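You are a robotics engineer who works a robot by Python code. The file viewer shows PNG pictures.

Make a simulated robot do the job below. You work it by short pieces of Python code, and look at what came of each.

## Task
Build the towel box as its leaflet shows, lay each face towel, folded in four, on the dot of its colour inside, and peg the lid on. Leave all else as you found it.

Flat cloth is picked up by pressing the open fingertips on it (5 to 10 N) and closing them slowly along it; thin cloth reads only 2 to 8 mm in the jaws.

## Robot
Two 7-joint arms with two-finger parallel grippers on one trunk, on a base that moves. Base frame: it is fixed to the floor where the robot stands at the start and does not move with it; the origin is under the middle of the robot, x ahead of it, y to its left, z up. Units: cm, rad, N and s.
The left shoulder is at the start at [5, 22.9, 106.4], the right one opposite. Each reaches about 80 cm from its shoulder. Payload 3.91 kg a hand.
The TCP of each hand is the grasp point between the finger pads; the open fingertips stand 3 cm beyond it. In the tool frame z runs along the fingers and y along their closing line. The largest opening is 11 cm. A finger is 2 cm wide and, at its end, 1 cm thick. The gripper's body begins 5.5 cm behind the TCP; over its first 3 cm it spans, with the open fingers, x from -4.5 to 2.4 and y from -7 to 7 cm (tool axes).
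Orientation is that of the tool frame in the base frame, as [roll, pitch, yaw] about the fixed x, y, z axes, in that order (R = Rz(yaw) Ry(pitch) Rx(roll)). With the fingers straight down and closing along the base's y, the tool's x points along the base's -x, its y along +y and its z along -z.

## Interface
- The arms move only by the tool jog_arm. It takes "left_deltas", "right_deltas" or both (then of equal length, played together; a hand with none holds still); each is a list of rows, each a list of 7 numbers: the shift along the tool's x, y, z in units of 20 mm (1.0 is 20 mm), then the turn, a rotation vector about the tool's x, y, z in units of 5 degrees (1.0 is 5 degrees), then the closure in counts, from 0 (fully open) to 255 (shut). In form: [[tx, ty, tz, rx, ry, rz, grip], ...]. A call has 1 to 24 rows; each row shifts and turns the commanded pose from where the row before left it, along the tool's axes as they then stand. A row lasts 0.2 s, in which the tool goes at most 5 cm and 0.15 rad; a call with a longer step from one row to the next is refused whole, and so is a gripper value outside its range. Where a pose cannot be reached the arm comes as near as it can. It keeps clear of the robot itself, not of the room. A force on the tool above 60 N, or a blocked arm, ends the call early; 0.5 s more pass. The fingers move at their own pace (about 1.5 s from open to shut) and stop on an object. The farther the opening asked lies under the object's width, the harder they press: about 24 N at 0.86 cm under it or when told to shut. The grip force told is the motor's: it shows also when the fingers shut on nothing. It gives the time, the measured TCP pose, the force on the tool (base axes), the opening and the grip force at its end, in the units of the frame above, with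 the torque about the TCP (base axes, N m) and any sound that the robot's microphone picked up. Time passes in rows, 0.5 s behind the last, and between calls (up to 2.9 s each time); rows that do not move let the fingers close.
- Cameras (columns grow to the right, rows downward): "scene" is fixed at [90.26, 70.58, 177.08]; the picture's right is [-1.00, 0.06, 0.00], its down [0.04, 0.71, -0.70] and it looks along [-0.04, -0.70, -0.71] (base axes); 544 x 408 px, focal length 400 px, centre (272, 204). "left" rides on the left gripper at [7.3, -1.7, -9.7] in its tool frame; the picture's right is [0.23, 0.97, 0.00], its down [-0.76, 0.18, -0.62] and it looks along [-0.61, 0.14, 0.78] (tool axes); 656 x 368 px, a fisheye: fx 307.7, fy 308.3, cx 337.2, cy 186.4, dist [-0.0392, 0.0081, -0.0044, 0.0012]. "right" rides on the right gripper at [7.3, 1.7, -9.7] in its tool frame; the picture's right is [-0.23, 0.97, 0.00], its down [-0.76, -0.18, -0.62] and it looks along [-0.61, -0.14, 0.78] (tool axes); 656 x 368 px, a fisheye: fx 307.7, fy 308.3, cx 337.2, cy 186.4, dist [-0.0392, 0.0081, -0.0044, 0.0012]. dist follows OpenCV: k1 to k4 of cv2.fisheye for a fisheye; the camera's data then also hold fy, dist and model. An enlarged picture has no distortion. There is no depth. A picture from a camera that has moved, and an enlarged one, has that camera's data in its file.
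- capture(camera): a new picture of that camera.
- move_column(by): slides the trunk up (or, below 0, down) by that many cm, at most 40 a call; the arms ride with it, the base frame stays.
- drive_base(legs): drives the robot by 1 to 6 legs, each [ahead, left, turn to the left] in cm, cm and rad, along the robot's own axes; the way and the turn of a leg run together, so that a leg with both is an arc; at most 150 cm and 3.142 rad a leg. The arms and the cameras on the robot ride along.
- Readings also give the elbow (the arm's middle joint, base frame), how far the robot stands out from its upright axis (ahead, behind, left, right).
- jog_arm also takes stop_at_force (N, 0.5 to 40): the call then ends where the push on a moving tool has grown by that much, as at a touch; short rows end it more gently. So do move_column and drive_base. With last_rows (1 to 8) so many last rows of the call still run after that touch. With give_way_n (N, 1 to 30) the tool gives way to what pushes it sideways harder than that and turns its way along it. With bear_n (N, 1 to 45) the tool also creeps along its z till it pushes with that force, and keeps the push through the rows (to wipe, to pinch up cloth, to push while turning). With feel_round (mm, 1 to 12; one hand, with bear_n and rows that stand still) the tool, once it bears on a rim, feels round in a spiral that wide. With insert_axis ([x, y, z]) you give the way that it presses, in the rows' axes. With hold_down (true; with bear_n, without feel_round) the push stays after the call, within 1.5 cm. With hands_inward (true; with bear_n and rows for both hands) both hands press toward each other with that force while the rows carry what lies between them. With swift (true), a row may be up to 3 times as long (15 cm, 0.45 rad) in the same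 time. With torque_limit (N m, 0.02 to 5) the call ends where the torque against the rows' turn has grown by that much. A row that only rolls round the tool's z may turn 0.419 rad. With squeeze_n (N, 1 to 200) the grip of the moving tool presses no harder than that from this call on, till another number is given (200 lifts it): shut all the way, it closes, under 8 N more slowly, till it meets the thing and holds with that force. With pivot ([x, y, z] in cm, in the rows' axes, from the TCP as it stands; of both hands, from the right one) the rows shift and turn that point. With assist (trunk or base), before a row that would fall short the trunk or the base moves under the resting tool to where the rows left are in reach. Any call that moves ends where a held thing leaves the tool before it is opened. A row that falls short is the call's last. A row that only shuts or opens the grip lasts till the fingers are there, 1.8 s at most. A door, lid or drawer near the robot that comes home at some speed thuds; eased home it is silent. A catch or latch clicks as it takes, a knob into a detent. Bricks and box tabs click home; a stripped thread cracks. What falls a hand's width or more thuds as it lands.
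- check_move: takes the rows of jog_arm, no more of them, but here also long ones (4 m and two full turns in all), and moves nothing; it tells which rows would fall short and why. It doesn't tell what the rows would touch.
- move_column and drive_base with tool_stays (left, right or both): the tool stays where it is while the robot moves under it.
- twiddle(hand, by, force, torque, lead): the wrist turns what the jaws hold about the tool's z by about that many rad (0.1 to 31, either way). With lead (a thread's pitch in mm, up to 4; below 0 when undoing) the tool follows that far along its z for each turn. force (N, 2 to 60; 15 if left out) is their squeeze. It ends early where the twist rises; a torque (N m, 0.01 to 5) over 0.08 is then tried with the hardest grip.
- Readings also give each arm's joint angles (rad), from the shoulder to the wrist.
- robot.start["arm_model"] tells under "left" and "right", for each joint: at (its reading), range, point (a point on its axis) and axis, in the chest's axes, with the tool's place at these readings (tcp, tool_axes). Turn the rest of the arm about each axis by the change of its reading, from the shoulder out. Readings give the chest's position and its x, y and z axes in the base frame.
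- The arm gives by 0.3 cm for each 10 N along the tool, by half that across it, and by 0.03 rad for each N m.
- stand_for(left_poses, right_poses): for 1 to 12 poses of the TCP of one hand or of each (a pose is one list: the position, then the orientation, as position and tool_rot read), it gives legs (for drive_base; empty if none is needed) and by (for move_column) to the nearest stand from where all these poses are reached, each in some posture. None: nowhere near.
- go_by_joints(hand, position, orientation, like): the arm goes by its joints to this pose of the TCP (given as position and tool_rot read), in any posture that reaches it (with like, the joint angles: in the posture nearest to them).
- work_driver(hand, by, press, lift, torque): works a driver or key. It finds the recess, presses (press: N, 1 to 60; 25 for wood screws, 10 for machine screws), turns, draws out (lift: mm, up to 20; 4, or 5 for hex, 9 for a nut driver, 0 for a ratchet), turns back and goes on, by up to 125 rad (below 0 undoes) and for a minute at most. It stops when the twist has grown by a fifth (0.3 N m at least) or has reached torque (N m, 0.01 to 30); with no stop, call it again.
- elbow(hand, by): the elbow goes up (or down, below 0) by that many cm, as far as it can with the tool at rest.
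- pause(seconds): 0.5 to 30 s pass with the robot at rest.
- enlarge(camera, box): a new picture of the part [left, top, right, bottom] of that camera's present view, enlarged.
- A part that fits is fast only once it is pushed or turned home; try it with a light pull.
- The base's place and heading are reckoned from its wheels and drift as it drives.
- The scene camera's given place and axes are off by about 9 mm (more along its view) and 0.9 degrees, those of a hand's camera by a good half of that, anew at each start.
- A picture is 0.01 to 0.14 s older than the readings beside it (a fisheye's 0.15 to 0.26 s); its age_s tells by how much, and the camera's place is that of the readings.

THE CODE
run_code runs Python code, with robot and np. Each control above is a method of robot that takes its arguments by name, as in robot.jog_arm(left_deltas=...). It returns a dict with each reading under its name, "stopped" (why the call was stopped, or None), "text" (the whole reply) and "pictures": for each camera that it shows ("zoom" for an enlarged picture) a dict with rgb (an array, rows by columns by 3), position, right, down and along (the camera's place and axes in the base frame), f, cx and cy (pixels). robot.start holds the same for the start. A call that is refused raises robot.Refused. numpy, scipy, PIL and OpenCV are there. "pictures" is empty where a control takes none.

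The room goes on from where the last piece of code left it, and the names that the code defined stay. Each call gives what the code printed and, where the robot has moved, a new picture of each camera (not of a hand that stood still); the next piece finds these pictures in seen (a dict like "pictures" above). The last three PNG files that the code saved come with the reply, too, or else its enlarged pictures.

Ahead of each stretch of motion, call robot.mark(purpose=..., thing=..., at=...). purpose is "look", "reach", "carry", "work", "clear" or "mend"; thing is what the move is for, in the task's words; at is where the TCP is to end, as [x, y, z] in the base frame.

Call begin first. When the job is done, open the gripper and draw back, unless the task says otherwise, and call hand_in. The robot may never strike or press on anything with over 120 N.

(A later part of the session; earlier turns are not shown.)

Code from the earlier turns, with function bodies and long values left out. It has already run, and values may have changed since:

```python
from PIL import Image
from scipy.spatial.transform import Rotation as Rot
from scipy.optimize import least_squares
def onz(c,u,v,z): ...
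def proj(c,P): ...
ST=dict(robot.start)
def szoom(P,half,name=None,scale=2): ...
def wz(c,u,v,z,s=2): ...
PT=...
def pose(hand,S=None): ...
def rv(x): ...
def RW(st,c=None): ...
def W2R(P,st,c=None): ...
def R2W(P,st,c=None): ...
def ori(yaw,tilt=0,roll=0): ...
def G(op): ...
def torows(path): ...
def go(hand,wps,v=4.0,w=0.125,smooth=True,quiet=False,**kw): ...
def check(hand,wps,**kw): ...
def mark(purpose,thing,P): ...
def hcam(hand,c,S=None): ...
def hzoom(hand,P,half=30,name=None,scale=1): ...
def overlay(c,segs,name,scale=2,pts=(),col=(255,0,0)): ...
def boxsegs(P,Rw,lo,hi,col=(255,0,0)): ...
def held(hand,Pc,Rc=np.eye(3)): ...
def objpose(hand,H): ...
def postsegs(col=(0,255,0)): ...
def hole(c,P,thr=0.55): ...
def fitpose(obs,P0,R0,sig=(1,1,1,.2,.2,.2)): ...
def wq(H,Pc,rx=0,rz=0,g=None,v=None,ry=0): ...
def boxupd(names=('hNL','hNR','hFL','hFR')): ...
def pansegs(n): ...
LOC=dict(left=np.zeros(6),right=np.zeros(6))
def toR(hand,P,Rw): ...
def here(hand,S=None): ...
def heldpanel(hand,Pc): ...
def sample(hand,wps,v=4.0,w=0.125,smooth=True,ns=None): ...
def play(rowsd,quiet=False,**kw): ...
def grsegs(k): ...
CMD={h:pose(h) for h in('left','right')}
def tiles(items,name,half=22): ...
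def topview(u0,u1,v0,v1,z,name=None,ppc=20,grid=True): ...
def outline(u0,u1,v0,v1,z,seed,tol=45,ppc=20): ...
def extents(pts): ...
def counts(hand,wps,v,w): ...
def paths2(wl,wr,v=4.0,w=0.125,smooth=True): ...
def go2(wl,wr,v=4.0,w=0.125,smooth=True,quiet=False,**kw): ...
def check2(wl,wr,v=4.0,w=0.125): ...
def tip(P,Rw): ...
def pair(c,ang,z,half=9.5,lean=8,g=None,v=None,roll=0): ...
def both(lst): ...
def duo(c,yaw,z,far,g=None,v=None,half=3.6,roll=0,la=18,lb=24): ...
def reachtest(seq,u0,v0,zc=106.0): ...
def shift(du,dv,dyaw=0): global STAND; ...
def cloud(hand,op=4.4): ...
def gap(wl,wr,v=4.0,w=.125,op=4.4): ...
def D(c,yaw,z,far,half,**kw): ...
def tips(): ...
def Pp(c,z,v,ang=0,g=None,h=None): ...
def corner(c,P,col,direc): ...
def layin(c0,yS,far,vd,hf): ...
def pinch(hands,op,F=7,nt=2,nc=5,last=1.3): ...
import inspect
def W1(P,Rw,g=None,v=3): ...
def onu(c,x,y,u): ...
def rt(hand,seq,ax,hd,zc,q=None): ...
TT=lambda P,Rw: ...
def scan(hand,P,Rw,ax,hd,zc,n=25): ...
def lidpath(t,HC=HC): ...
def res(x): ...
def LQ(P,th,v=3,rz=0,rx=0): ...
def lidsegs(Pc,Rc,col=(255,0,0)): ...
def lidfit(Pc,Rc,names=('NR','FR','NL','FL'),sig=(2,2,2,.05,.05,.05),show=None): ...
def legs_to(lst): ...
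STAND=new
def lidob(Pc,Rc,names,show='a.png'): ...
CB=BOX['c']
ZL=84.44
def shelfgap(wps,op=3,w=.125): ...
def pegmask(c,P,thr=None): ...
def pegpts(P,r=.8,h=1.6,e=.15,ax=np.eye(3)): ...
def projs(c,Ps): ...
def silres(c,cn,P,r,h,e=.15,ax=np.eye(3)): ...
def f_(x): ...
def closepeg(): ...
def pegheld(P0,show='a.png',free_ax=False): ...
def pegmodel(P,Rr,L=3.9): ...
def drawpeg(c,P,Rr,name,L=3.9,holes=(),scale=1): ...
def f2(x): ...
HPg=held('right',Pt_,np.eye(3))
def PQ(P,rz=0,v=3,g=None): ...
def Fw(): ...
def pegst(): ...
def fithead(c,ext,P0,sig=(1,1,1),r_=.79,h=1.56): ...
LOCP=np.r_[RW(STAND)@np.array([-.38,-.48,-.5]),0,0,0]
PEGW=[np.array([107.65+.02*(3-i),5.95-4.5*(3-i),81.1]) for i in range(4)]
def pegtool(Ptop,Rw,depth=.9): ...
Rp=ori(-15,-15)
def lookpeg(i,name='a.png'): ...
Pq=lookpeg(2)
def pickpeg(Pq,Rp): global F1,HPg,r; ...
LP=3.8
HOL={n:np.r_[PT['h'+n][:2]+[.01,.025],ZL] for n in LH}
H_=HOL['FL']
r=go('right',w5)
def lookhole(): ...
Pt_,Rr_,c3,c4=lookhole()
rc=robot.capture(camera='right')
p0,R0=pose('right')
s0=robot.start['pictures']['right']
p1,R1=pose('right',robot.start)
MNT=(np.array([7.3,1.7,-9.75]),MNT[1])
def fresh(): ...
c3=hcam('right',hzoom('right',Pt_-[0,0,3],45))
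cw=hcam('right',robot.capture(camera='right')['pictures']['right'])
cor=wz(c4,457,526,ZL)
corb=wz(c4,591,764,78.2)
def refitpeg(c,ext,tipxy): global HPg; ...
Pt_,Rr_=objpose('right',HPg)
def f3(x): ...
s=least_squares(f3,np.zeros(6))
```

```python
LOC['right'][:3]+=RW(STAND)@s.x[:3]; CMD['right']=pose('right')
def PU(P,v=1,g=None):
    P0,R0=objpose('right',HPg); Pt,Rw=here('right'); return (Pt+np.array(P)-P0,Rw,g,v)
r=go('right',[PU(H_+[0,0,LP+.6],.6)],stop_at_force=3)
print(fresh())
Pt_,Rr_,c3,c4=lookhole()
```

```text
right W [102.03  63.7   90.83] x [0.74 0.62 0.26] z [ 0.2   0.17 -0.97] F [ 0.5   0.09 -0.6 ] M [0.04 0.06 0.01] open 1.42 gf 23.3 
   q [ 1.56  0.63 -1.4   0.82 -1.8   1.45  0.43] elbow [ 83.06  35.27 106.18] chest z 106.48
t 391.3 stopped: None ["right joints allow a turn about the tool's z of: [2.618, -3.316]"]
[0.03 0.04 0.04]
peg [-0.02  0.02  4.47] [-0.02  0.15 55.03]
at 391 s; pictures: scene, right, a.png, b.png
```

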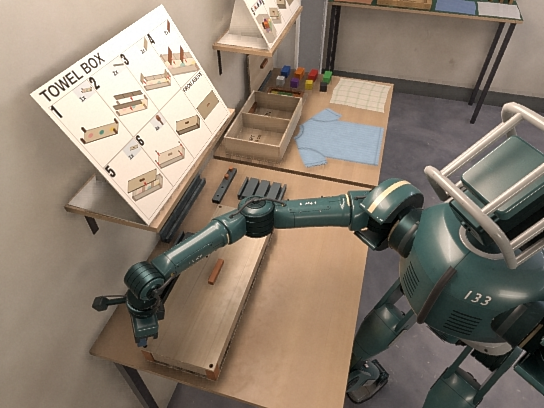

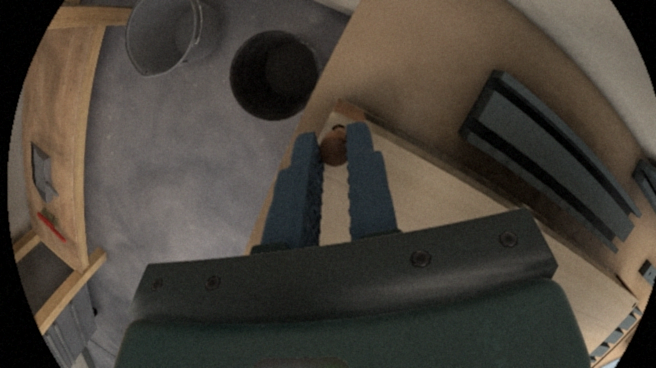

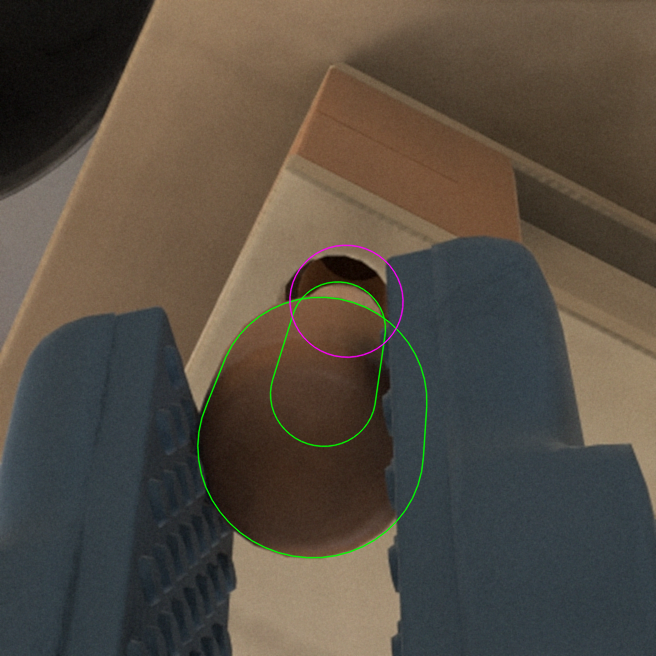

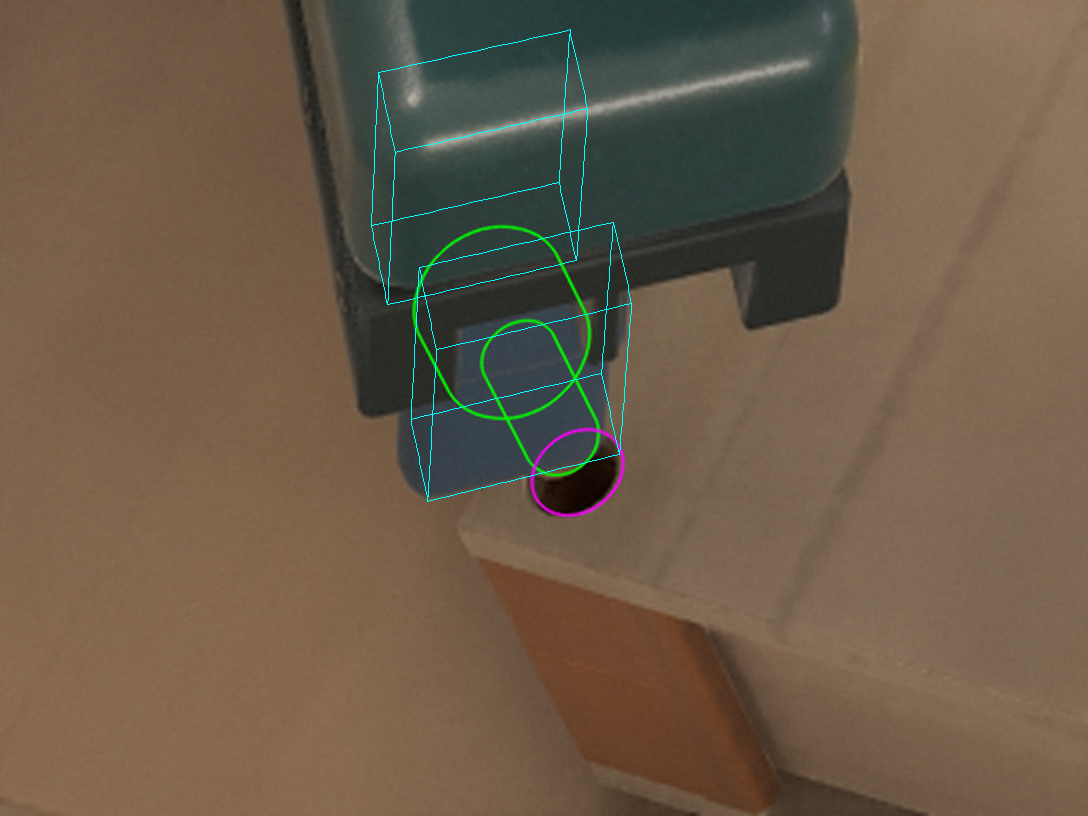

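```python
d=onz(c3,341.5,310.5,ZL)-H_; print(d); LOC['right'][:3]-=RW(STAND)@d; CMD['right']=pose('right')
F1=Fw()
mark('work','peg',PU(H_+[0,0,1.4])[0])
r=go('right',[PU(H_+[0,0,LP+.2],.4),PU(H_+[0,0,1.0],.35)],stop_at_force=5)
fresh(); pegst()
Pt_,Rr_=objpose('right',HPg)
c3=hcam('right',hzoom('right',Pt_-[0,0,1.5],45)); drawpeg(c3,Pt_,Rr_,'a.png',1.6)
```

```text
[-0.09  0.    0.  ]
right W [102.12  63.58  87.9 ] x [0.74 0.61 0.26] z [ 0.2   0.17 -0.97] F [ 0.76 -0.03  2.  ] M [0.04 0.01 0.  ] open 1.42 gf 23.7 
   q [ 1.51  0.64 -1.4   0.84 -1.8   1.4   0.44] elbow [ 83.15  34.99 104.82] chest z 106.48
t 394.4 stopped: stopped in row 13 (right hand): the force on the tool changed by as much as was asked; the commanded pose now lies on the row's line, as far along as the tool got ["right joints allow a turn about the tool's z of: [2.618, -3.316]", "stopped in row 13 (right hand): the force on the tool changed by as much as was asked; the commanded pose now lies on the row's line, as far along as the tool got"]
peg top - hole [ 0.05 -0.06  1.53] dF [ 0.3 -0.1  2.6] []
at 394 s; pictures: scene, right, a.png
```

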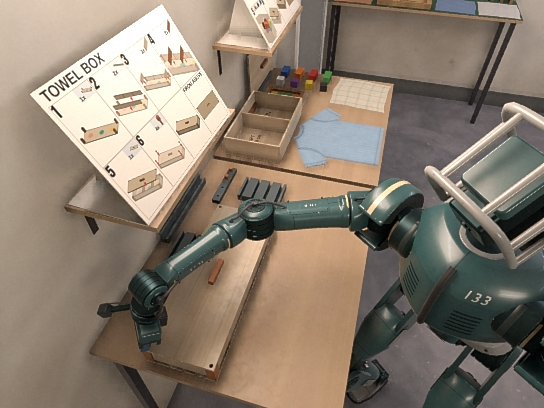

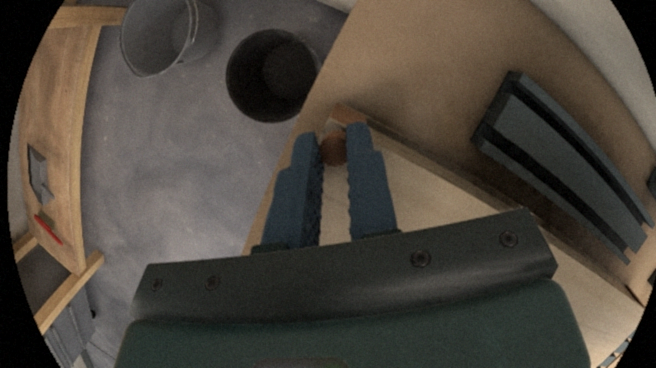

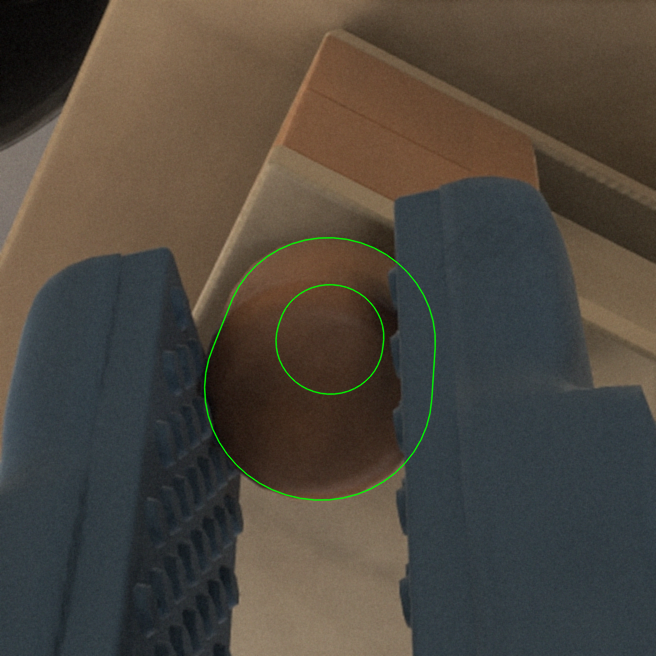

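```python
LOCP[:3]-=RW(STAND)@(Pq-PEGW[2]); LOCFL=LOC['right'].copy()
def seat_release():
    global r
    P0,Rw=here('right'); CMD['right']=pose('right')
    r=go('right',[(P0-[0,0,.17],Rw,None,.2),(P0-[0,0,.33],Rw,None,.2)],smooth=False,quiet=True); print('seat',(P0-here('right')[0]).round(2),(Fw()-F1).round(1))
    mark('clear','peg',P0+[0,0,2])
    r=go('right',[(P0,Rw,None,.5),(P0,Rw,G(2.4),.5),(P0,Rw,None,.5)],smooth=False,quiet=True)
    return P0,Rw
def reloc(P,new):
    b=W2R(P,STAND)-LOC['right'][:3]; LOC['right']=new.copy(); return R2W(b+new[:3],STAND)
P0,Rw=seat_release()
Pup=reloc(P0+[0,0,2.0],LOCP); Pg=pegtool(PEGW[1],Rp)
w6=[(Pup,Rw,None,1.1),(tip((98.5,52,87),ori(30,-15)),ori(30,-15),G(3.0),3.5),(tip((99,16,87),ori(-5,-15)),ori(-5,-15),None,4.5),(Pg+[-1.5,1.5,5],Rp,None,4),(Pg+[0,0,2.6],Rp,None,1.5)]
check('right',w6+[(Pg,Rp,None,1)]); sg=shelfgap(w6); print(sg)
if sg.min()>2:
    mark('reach','peg',Pg)
    r=go('right',w6); fresh()
    Pq=lookpeg(1)
    c4=szoom(H_+[0,0,1],2.6); drawpeg(c4,H_+[0,0,1.5],np.eye(3),'b.png',1.6,scale=2)
```

```text
seat [0.01 0.09 0.03] [ 0.6 -0.9  7.1]
27 rows; every row is in reach
[7.2 6.9 6.3 5.3 3.9 3.1 2.7 2.4 2.5 2.5 2.5 2.5 2.5 2.5 2.4 2.5 2.7 3.1 3.6 4.7 6.3 7.6 8.5 9.2 9.5]
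right W [107.04  -2.94  85.94] x [ 0.93 -0.25  0.26] z [ 0.25 -0.07 -0.97] F [ 0.3   0.33 -0.6 ] M [-0.04  0.   -0.03] open 3.02 gf 0.0 
   q [ 1.51  1.92 -1.6   1.04 -1.59  1.26  0.33] elbow [ 72.87  -0.68 106.62] chest z 106.68
t 401.0 stopped: None ["right joints allow a turn about the tool's z of: [2.618, -3.316]"]
peg offset [ 0.04 -0.2   0.03] res 0.7
at 401 s; pictures: scene, right, a.png, b.png
```

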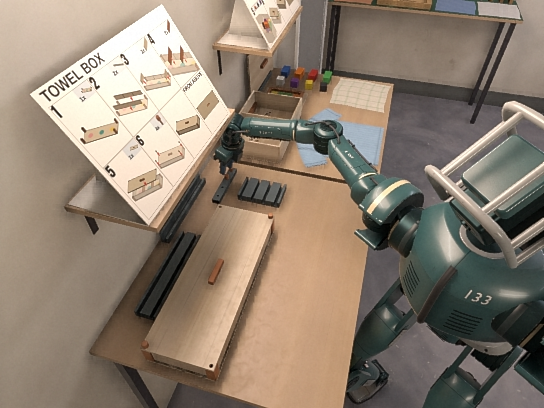

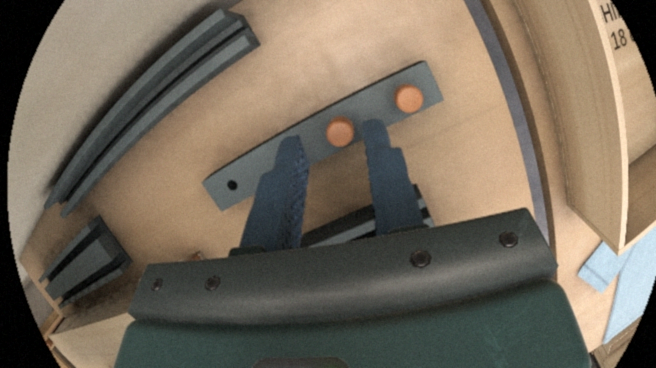

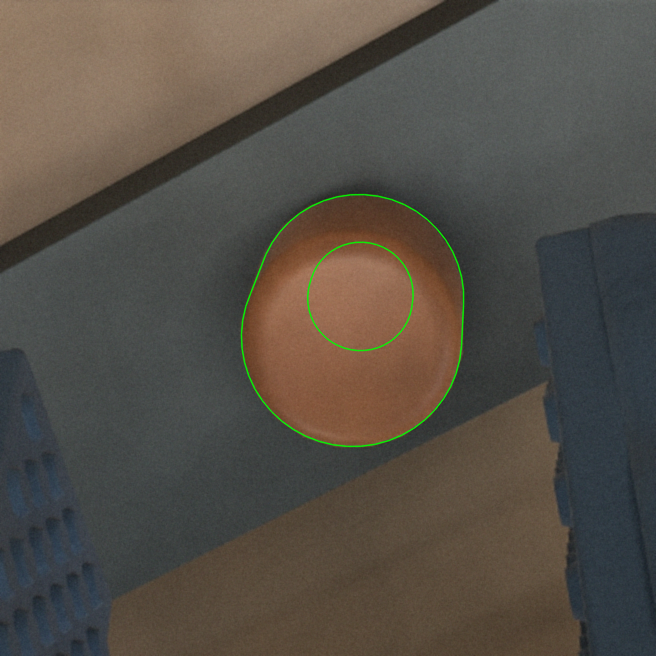

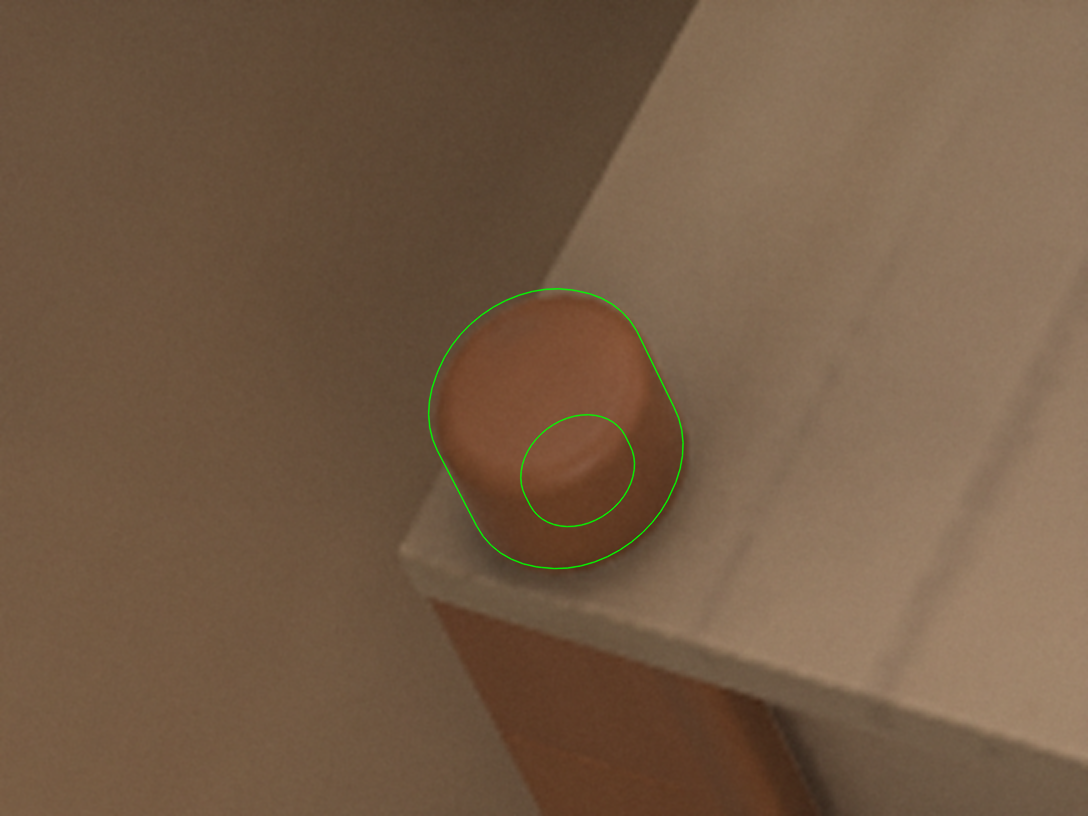

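```python
CMD['right']=pose('right')
c2=pickpeg(Pq,Rp)
LOCP2=LOCP.copy(); LOCP2[:3]-=RW(STAND)@(Pq-PEGW[1])
H_=HOL['NL']; RZ=65
LOC['right']=np.r_[RW(STAND)@np.array([.67,-.3,-.25]),0,0,0]
w5=[PQ((99,3,88.2),4,v=3),PQ((90.8,13,89.7),14,3.5),PQ((88.5,48,89.7),52,4.2),PQ(H_+[.3,-1.5,LP+1.3],RZ,v=3.5),PQ(H_+[0,0,LP+1.2],RZ,v=1)]
check('right',w5+[PQ(H_+[0,0,1.3],RZ,v=1)]); sg=shelfgap(w5,1.6); print(sg)
```

```text
right W [107.14  -3.06  83.1 ] x [ 0.93 -0.24  0.26] z [ 0.25 -0.07 -0.96] F [ 0.36  0.46 -0.3 ] M [-0.01  0.04 -0.01] open 1.42 gf 22.8 
   q [ 1.52  1.91 -1.71  1.03 -1.54  1.16  0.33] elbow [ 73.23  -0.44 106.34] chest z 106.68
t 404.4 stopped: None ["right joints allow a turn about the tool's z of: [2.618, -3.316]"]
right W [107.18  -3.12  86.34] x [ 0.93 -0.24  0.26] z [ 0.25 -0.07 -0.96] F [ 0.37  0.14 -0.7 ] M [-0.02  0.02 -0.03] open 1.42 gf 22.7 
   q [ 1.51  1.92 -1.59  1.04 -1.6   1.27  0.32] elbow [ 72.88  -0.68 106.62] chest z 106.57
t 406.3 stopped: None ["right joints allow a turn about the tool's z of: [2.618, -3.316]"]
31 rows; every row is in reach
[ 9.1  8.8  7.8  6.5  5.3  4.5  4.   4.5  5.9  7.8  9.3 10.  10.2 10.4 10.6 10.8 10.9 10.9 10.8 10.9 11.1 11.5 11.8 12.5 13.3 13.7 14.  14.1]
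at 406 s; pictures: scene, right, a.png
```

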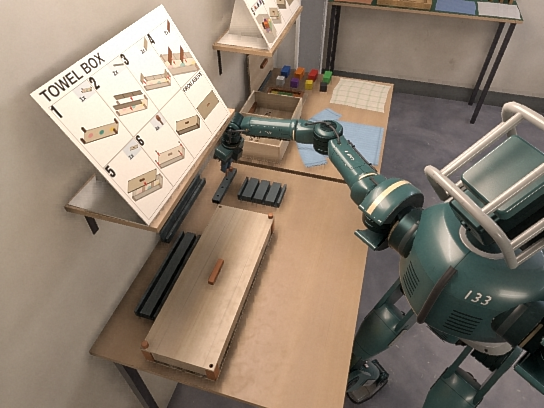

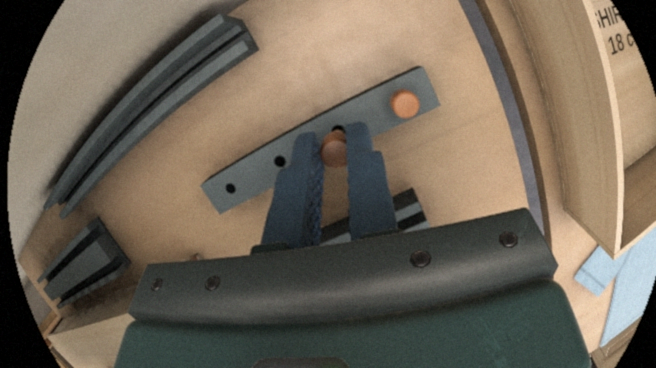

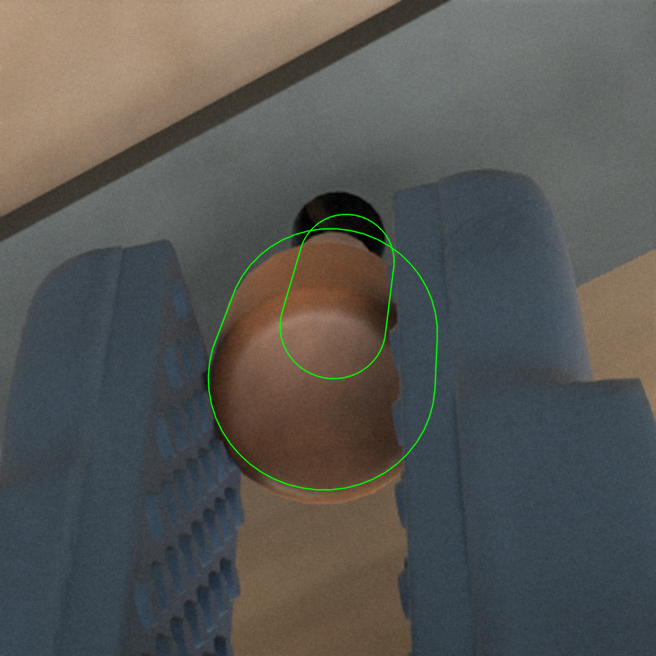

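```python
mark('carry','peg',w5[-1][0])
r=go('right',w5); print(fresh())
Pt_,Rr_,c3,c4=lookhole(); Image.fromarray(c3['rgb']).resize((1312,1312),Image.LANCZOS).save('c.png')
```

```text
right W [85.16 63.62 91.22] x [0.62 0.74 0.26] z [ 0.17  0.2  -0.96] F [ 0.93 -0.18 -0.8 ] M [0.06 0.11 0.02] open 1.42 gf 22.6 
   q [ 1.49  0.78 -1.33  1.6  -1.83  1.58  0.84] elbow [ 84.44  30.88 104.52] chest z 106.41
t 412.7 stopped: None ["right joints allow a turn about the tool's z of: [2.269, -3.84]"]
[0.03 0.08 0.02]
peg [0.03 0.09 4.83] [ 0.1  -0.05 65.02]
at 413 s; pictures: scene, right, a.png, b.png, c.png
```

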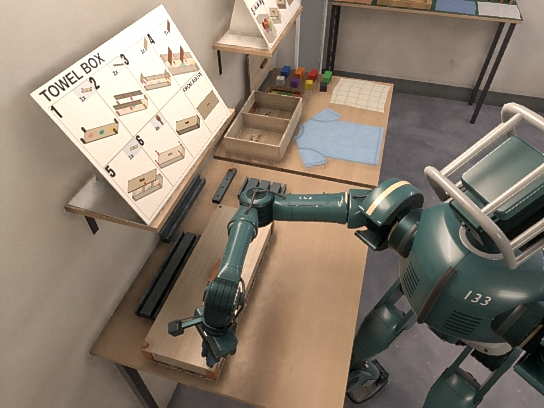

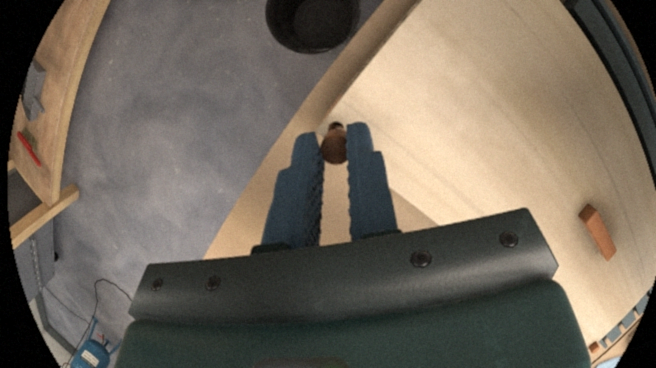

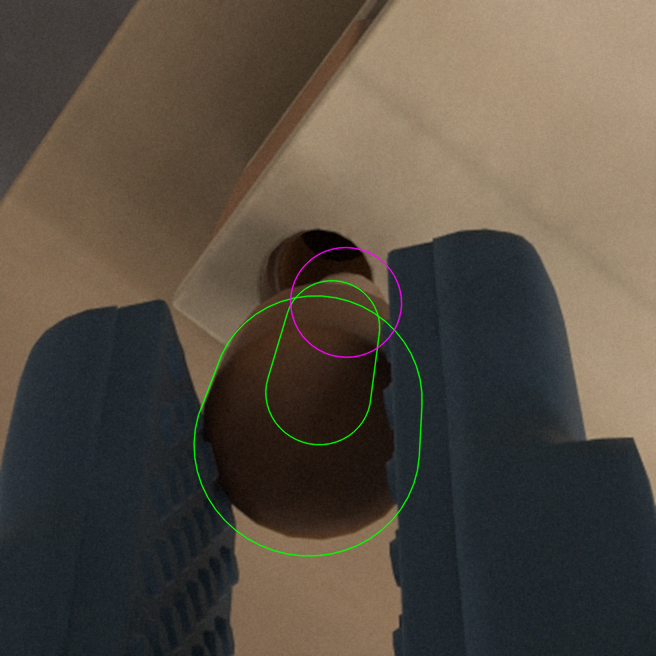

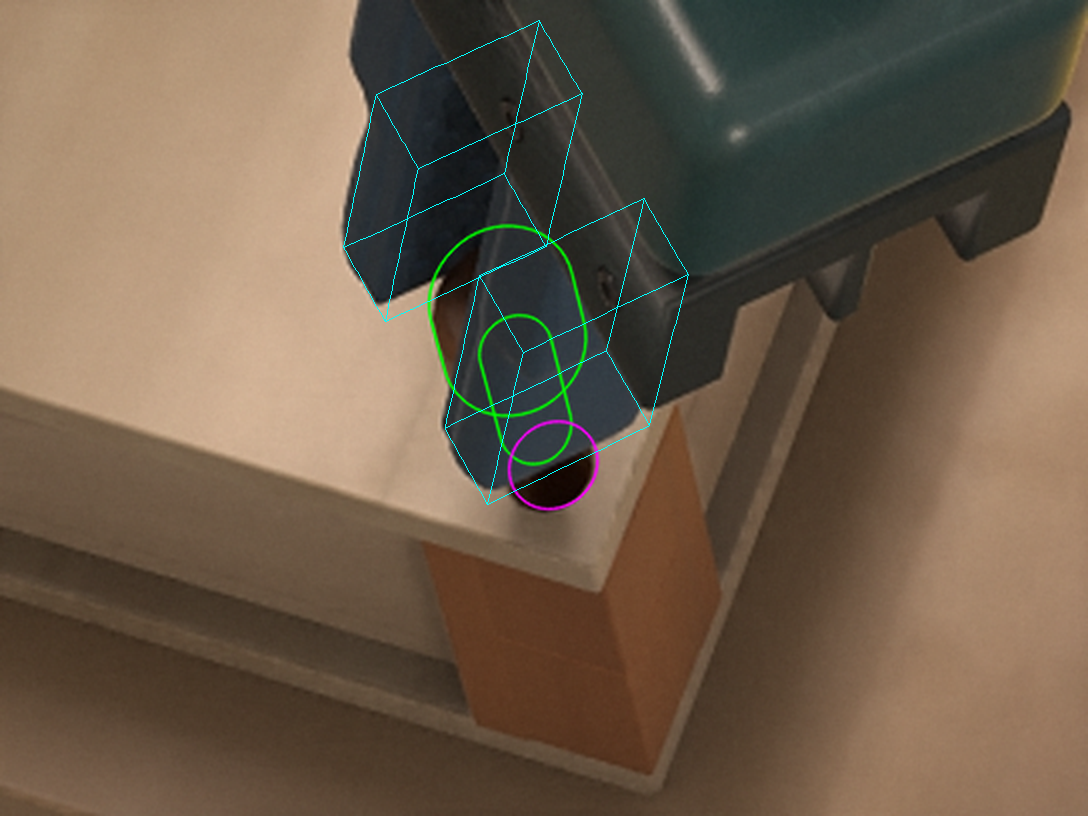

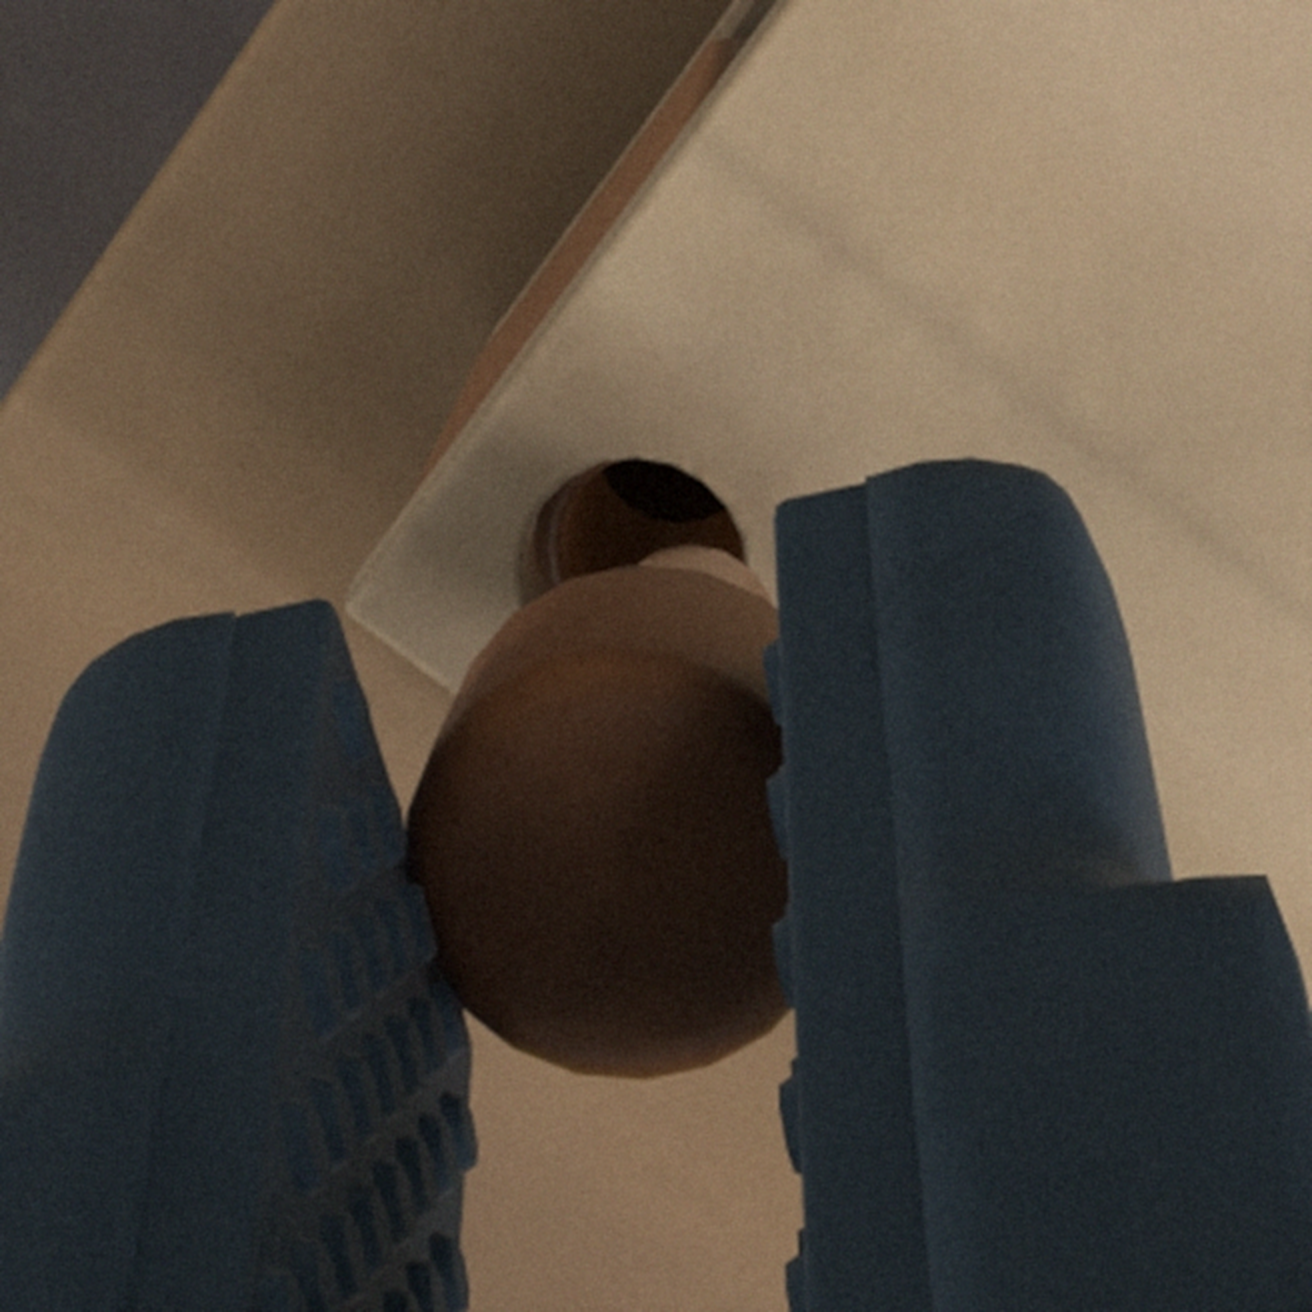

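```python
refitpeg(c3,(566/2,1078/2,409/2),(693/2,545/2))
Pt_,Rr_=objpose('right',HPg)
Hl=np.r_[PT['hNL'][:2]+[.04,.07],ZL]; corn=wz(c4,598,568,ZL); print(corn-Hl)
d1=onz(c3,633/2,571/2,ZL)-Hl; d2=onz(c3,347/2,604/2,ZL)-corn; print(d1,d2)
d=(2*d1+d2)/3; LOC['right'][:3]-=RW(STAND)@d; CMD['right']=pose('right')
Pt_,Rr_=objpose('right',HPg); print('tip-hole',Pt_-LP*Rr_[:,2]-H_)
tl=np.r_[LP*Rr_[:2,2],0]
r=go('right',[PU(H_+tl+[0,0,LP+.35],.4)],stop_at_force=3); fresh()
Pt_,Rr_,c3,c4=lookhole()
```

```text
peg in hand [0.14 0.01] [-0.5  0.3] [-1.3  1.7  0.2 -0.8 -0.7 -1.6  1. ]
[-0.96  0.9   0.  ]
[-0.07  0.26  0.  ] [-0.03  0.29  0.  ]
tip-hole [ 0.21 -0.2   1.03]
right W [84.96 63.51 90.52] x [0.61 0.74 0.26] z [ 0.17  0.2  -0.96] F [ 0.32  0.01 -0.4 ] M [ 0.02  0.03 -0.  ] open 1.42 gf 22.5 
   q [ 1.48  0.78 -1.34  1.6  -1.84  1.57  0.85] elbow [ 84.39  30.98 104.2 ] chest z 106.41
t 413.7 stopped: None ["right joints allow a turn about the tool's z of: [2.443, -3.84]"]
peg [0.01 0.01 4.14] [-0.15  0.54 65.  ]
at 414 s; pictures: scene, right, a.png, b.png
```

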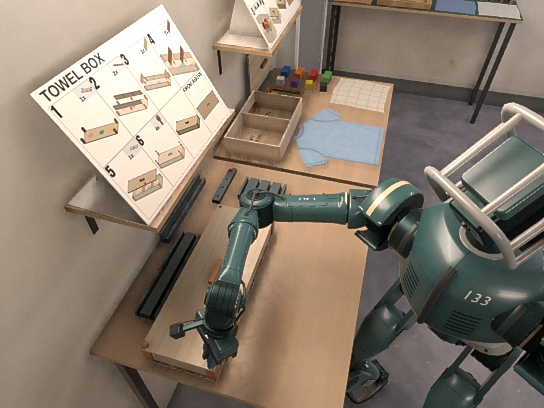

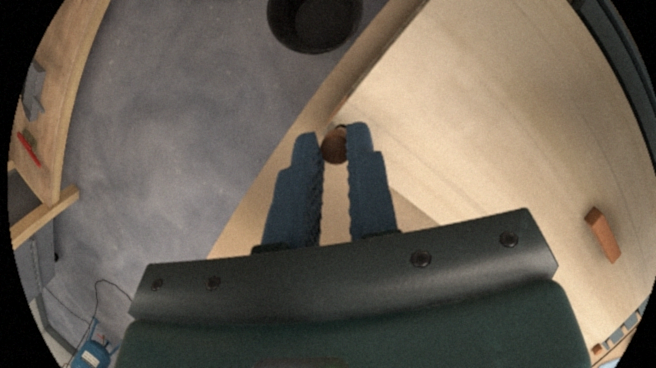

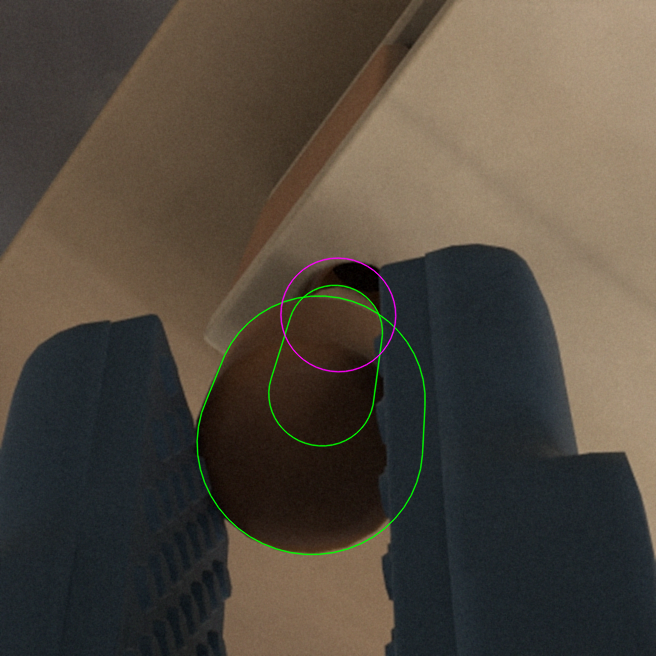

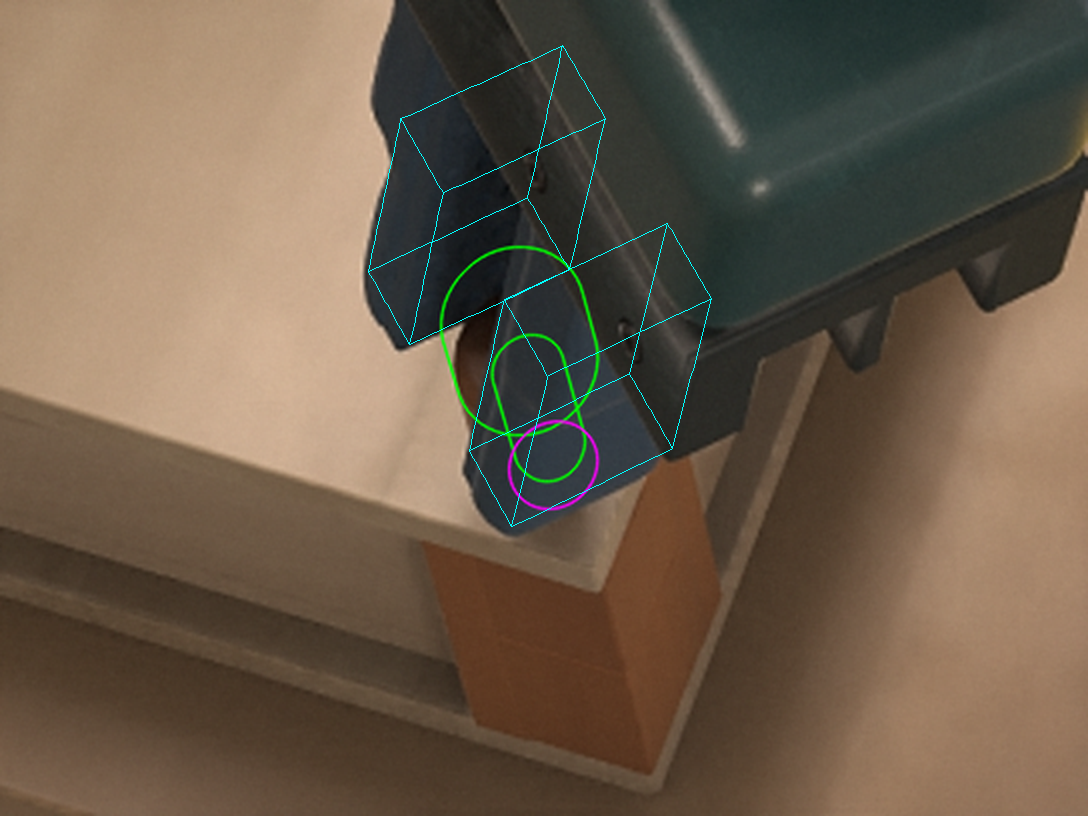

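```python
d1=onz(c3,354,319,ZL)-Hl; d2=onz(c3,205,340,ZL)-corn; print(d1,d2)
d=(d1+d2)/2; LOC['right'][:3]-=RW(STAND)@d*.85; CMD['right']=pose('right')
F1=Fw()
mark('work','peg',PU(H_+[0,0,1.4])[0])
r=go('right',[PU(H_+tl+[0,0,LP+.15],.15),PU(H_+tl*.3+[0,0,.8],.35)],stop_at_force=5)
fresh(); pegst()
Pt_,Rr_=objpose('right',HPg)
c3=hcam('right',hzoom('right',Pt_-[0,0,1.5],45)); drawpeg(c3,Pt_,Rr_,'a.png',1.6)
```

```text
[ 0.03 -0.17  0.  ] [ 0.04 -0.16  0.  ]
right W [85.03 63.49 88.28] x [0.62 0.74 0.27] z [ 0.17  0.2  -0.96] F [ 1.08 -0.01  0.5 ] M [ 0.02 -0.    0.01] open 1.42 gf 22.9 
   q [ 1.44  0.79 -1.35  1.61 -1.87  1.52  0.86] elbow [ 84.35  30.53 103.32] chest z 106.41
t 416.4 stopped: stopped in row 11 (right hand): the force on the tool changed by as much as was asked; the commanded pose now lies on the row's line, as far along as the tool got ["right joints allow a turn about the tool's z of: [2.443, -3.84]", "stopped in row 11 (right hand): the force on the tool changed by as much as was asked; the commanded pose now lies on the row's line, as far along as the tool got"]
peg top - hole [ 0.06 -0.04  1.92] dF [ 0.8 -0.   0.9] []
at 416 s; pictures: scene, right, a.png
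```

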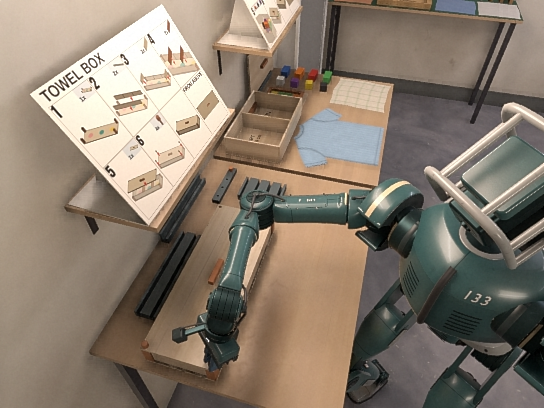

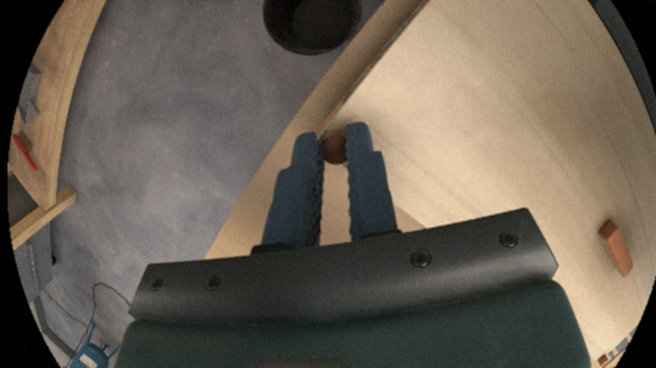

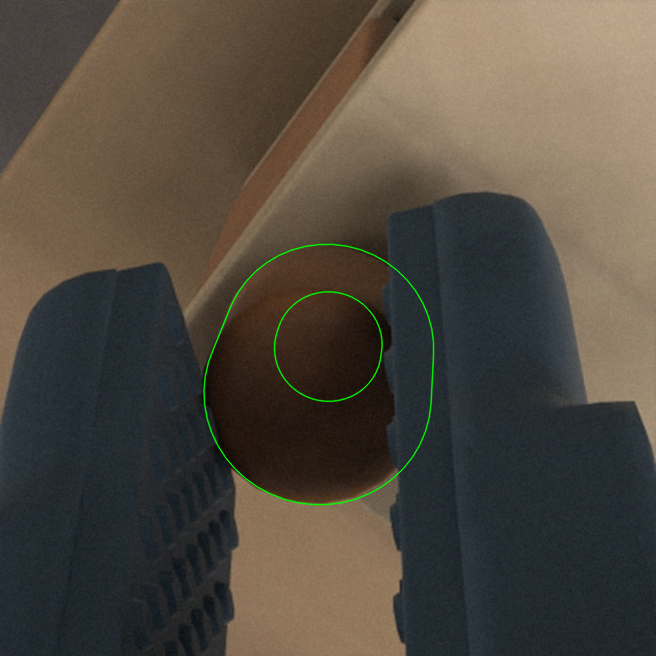

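```python
P0,Rw=seat_release()
Rp=ori(-15,-15)
Pup=reloc(P0+[0,0,1.9],LOCP2); Pg=pegtool(PEGW[0],Rp)
w6=[(Pup,Rw,None,1.1),(tip((88.5,50,87.4),ori(38,-15)),ori(38,-15),G(3.0),3.5),(tip((94,14,87.4),ori(-2,-15)),ori(-2,-15),None,4.5),(Pg+[-1.8,1.8,5],Rp,None,4),(Pg+[0,0,2.6],Rp,None,1.5)]
check('right',w6+[(Pg,Rp,None,1)]); sg=shelfgap(w6); print(sg)
if sg.min()>2:
    mark('reach','peg',Pg)
    r=go('right',w6); fresh()
    Pq=lookpeg(0)
    c4=szoom(H_+[0,0,1],2.6); drawpeg(c4,H_+[0,0,1.5],np.eye(3),'b.png',1.6,scale=2)
```

```text
seat [-0.01  0.07  0.05] [ 0.8 -0.7  5.7]
29 rows; every row is in reach
[15.2 15.1 14.8 14.3 13.3 11.9 11.2 10.5  9.9  9.4  9.1  8.8  8.3  7.7  7.1  6.5  5.5  4.2  3.2  3.6  4.9  7.3  9.6 11.  11.9 12.7 12.9]
right W [107.1   -7.43  85.78] x [ 0.93 -0.25  0.26] z [ 0.25 -0.07 -0.97] F [ 0.17  0.39 -0.4 ] M [-0.04 -0.01 -0.02] open 3.02 gf 0.0 
   q [ 1.48  1.9  -1.6   0.85 -1.5   1.24  0.15] elbow [ 73.46  -0.24 106.53] chest z 106.36
t 424.0 stopped: None ["right joints allow a turn about the tool's z of: [2.793, -3.142]"]
peg offset [0.12 0.16 0.03] res 0.7
at 424 s; pictures: scene, right, a.png, b.png
```

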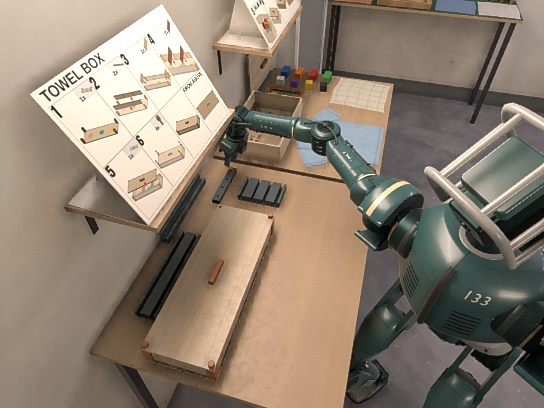

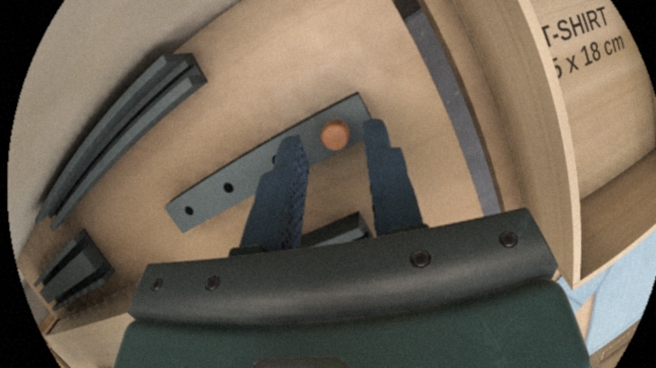

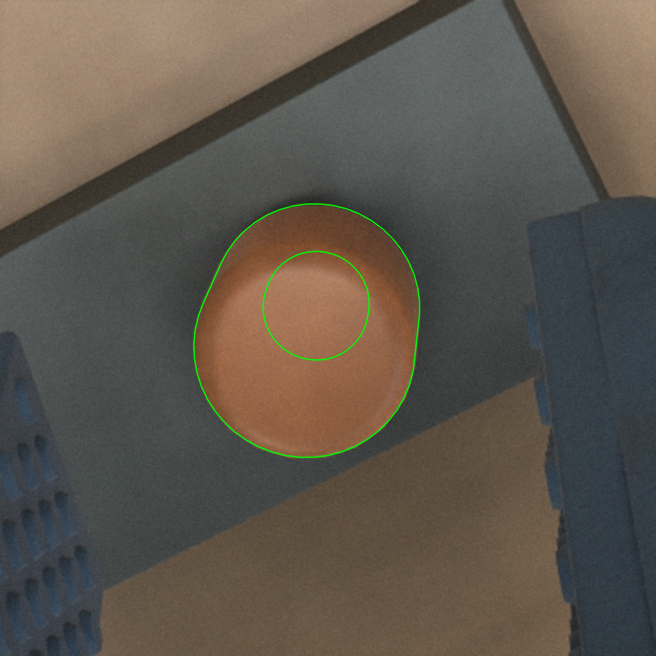

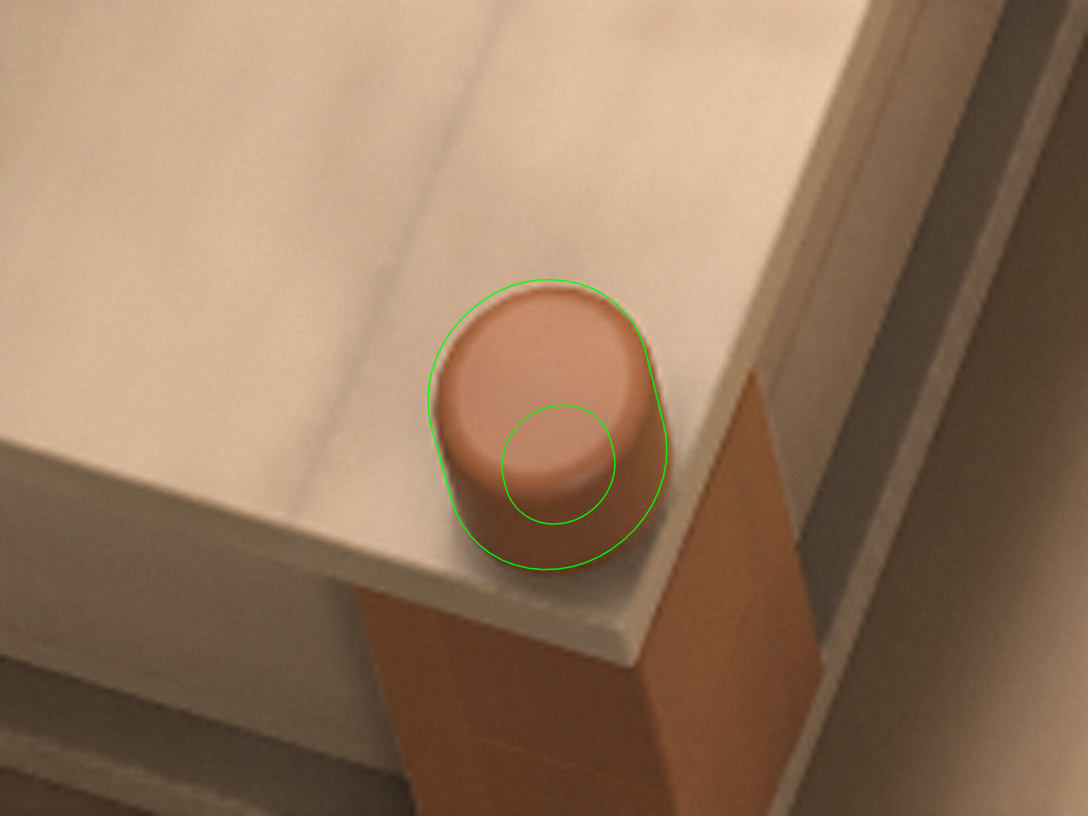

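```python
CMD['right']=pose('right'); Rp=ori(-15,-20)
c2=pickpeg(Pq,Rp)
H_=HOL['FR']; RZ=8
LOC['right']=np.r_[RW(STAND)@np.array([-.25,-.45,-.35]),0,0,0]
w5=[PQ((105,4,88.2),3,v=2.5),PQ(H_+[.3,-1.5,LP+1.15],RZ,v=3),PQ(H_+[0,0,LP+1.0],RZ,v=1)]
check('right',w5+[PQ(H_+[0,0,1.3],RZ,v=1)]); sg=shelfgap(w5,1.6); print(sg)
```

```text
right W [107.    -7.17  82.94] x [ 0.91 -0.24  0.34] z [ 0.33 -0.1  -0.94] F [ 0.24  0.2  -0.3 ] M [-0.03  0.03 -0.03] open 1.42 gf 22.2 
   q [ 1.5   1.96 -1.73  0.99 -1.51  1.06  0.24] elbow [ 71.96  -1.33 106.32] chest z 106.36
t 426.8 stopped: None ["right joints allow a turn about the tool's z of: [2.793, -3.142]"]
right W [106.98  -7.23  86.08] x [ 0.91 -0.24  0.34] z [ 0.33 -0.1  -0.94] F [ 0.08  0.35 -0.7 ] M [-0.07 -0.03 -0.04] open 1.42 gf 21.8 
   q [ 1.5   1.97 -1.62  1.   -1.57  1.15  0.24] elbow [ 71.61  -1.59 106.83] chest z 106.58
t 428.8 stopped: None ["right joints allow a turn about the tool's z of: [2.793, -3.142]"]
17 rows; every row is in reach
[12.3 11.7 10.1  8.   6.1  4.6  3.2  2.6  2.1  1.8  1.6  1.6  1.6  1.7]
at 429 s; pictures: scene, right, a.png
```

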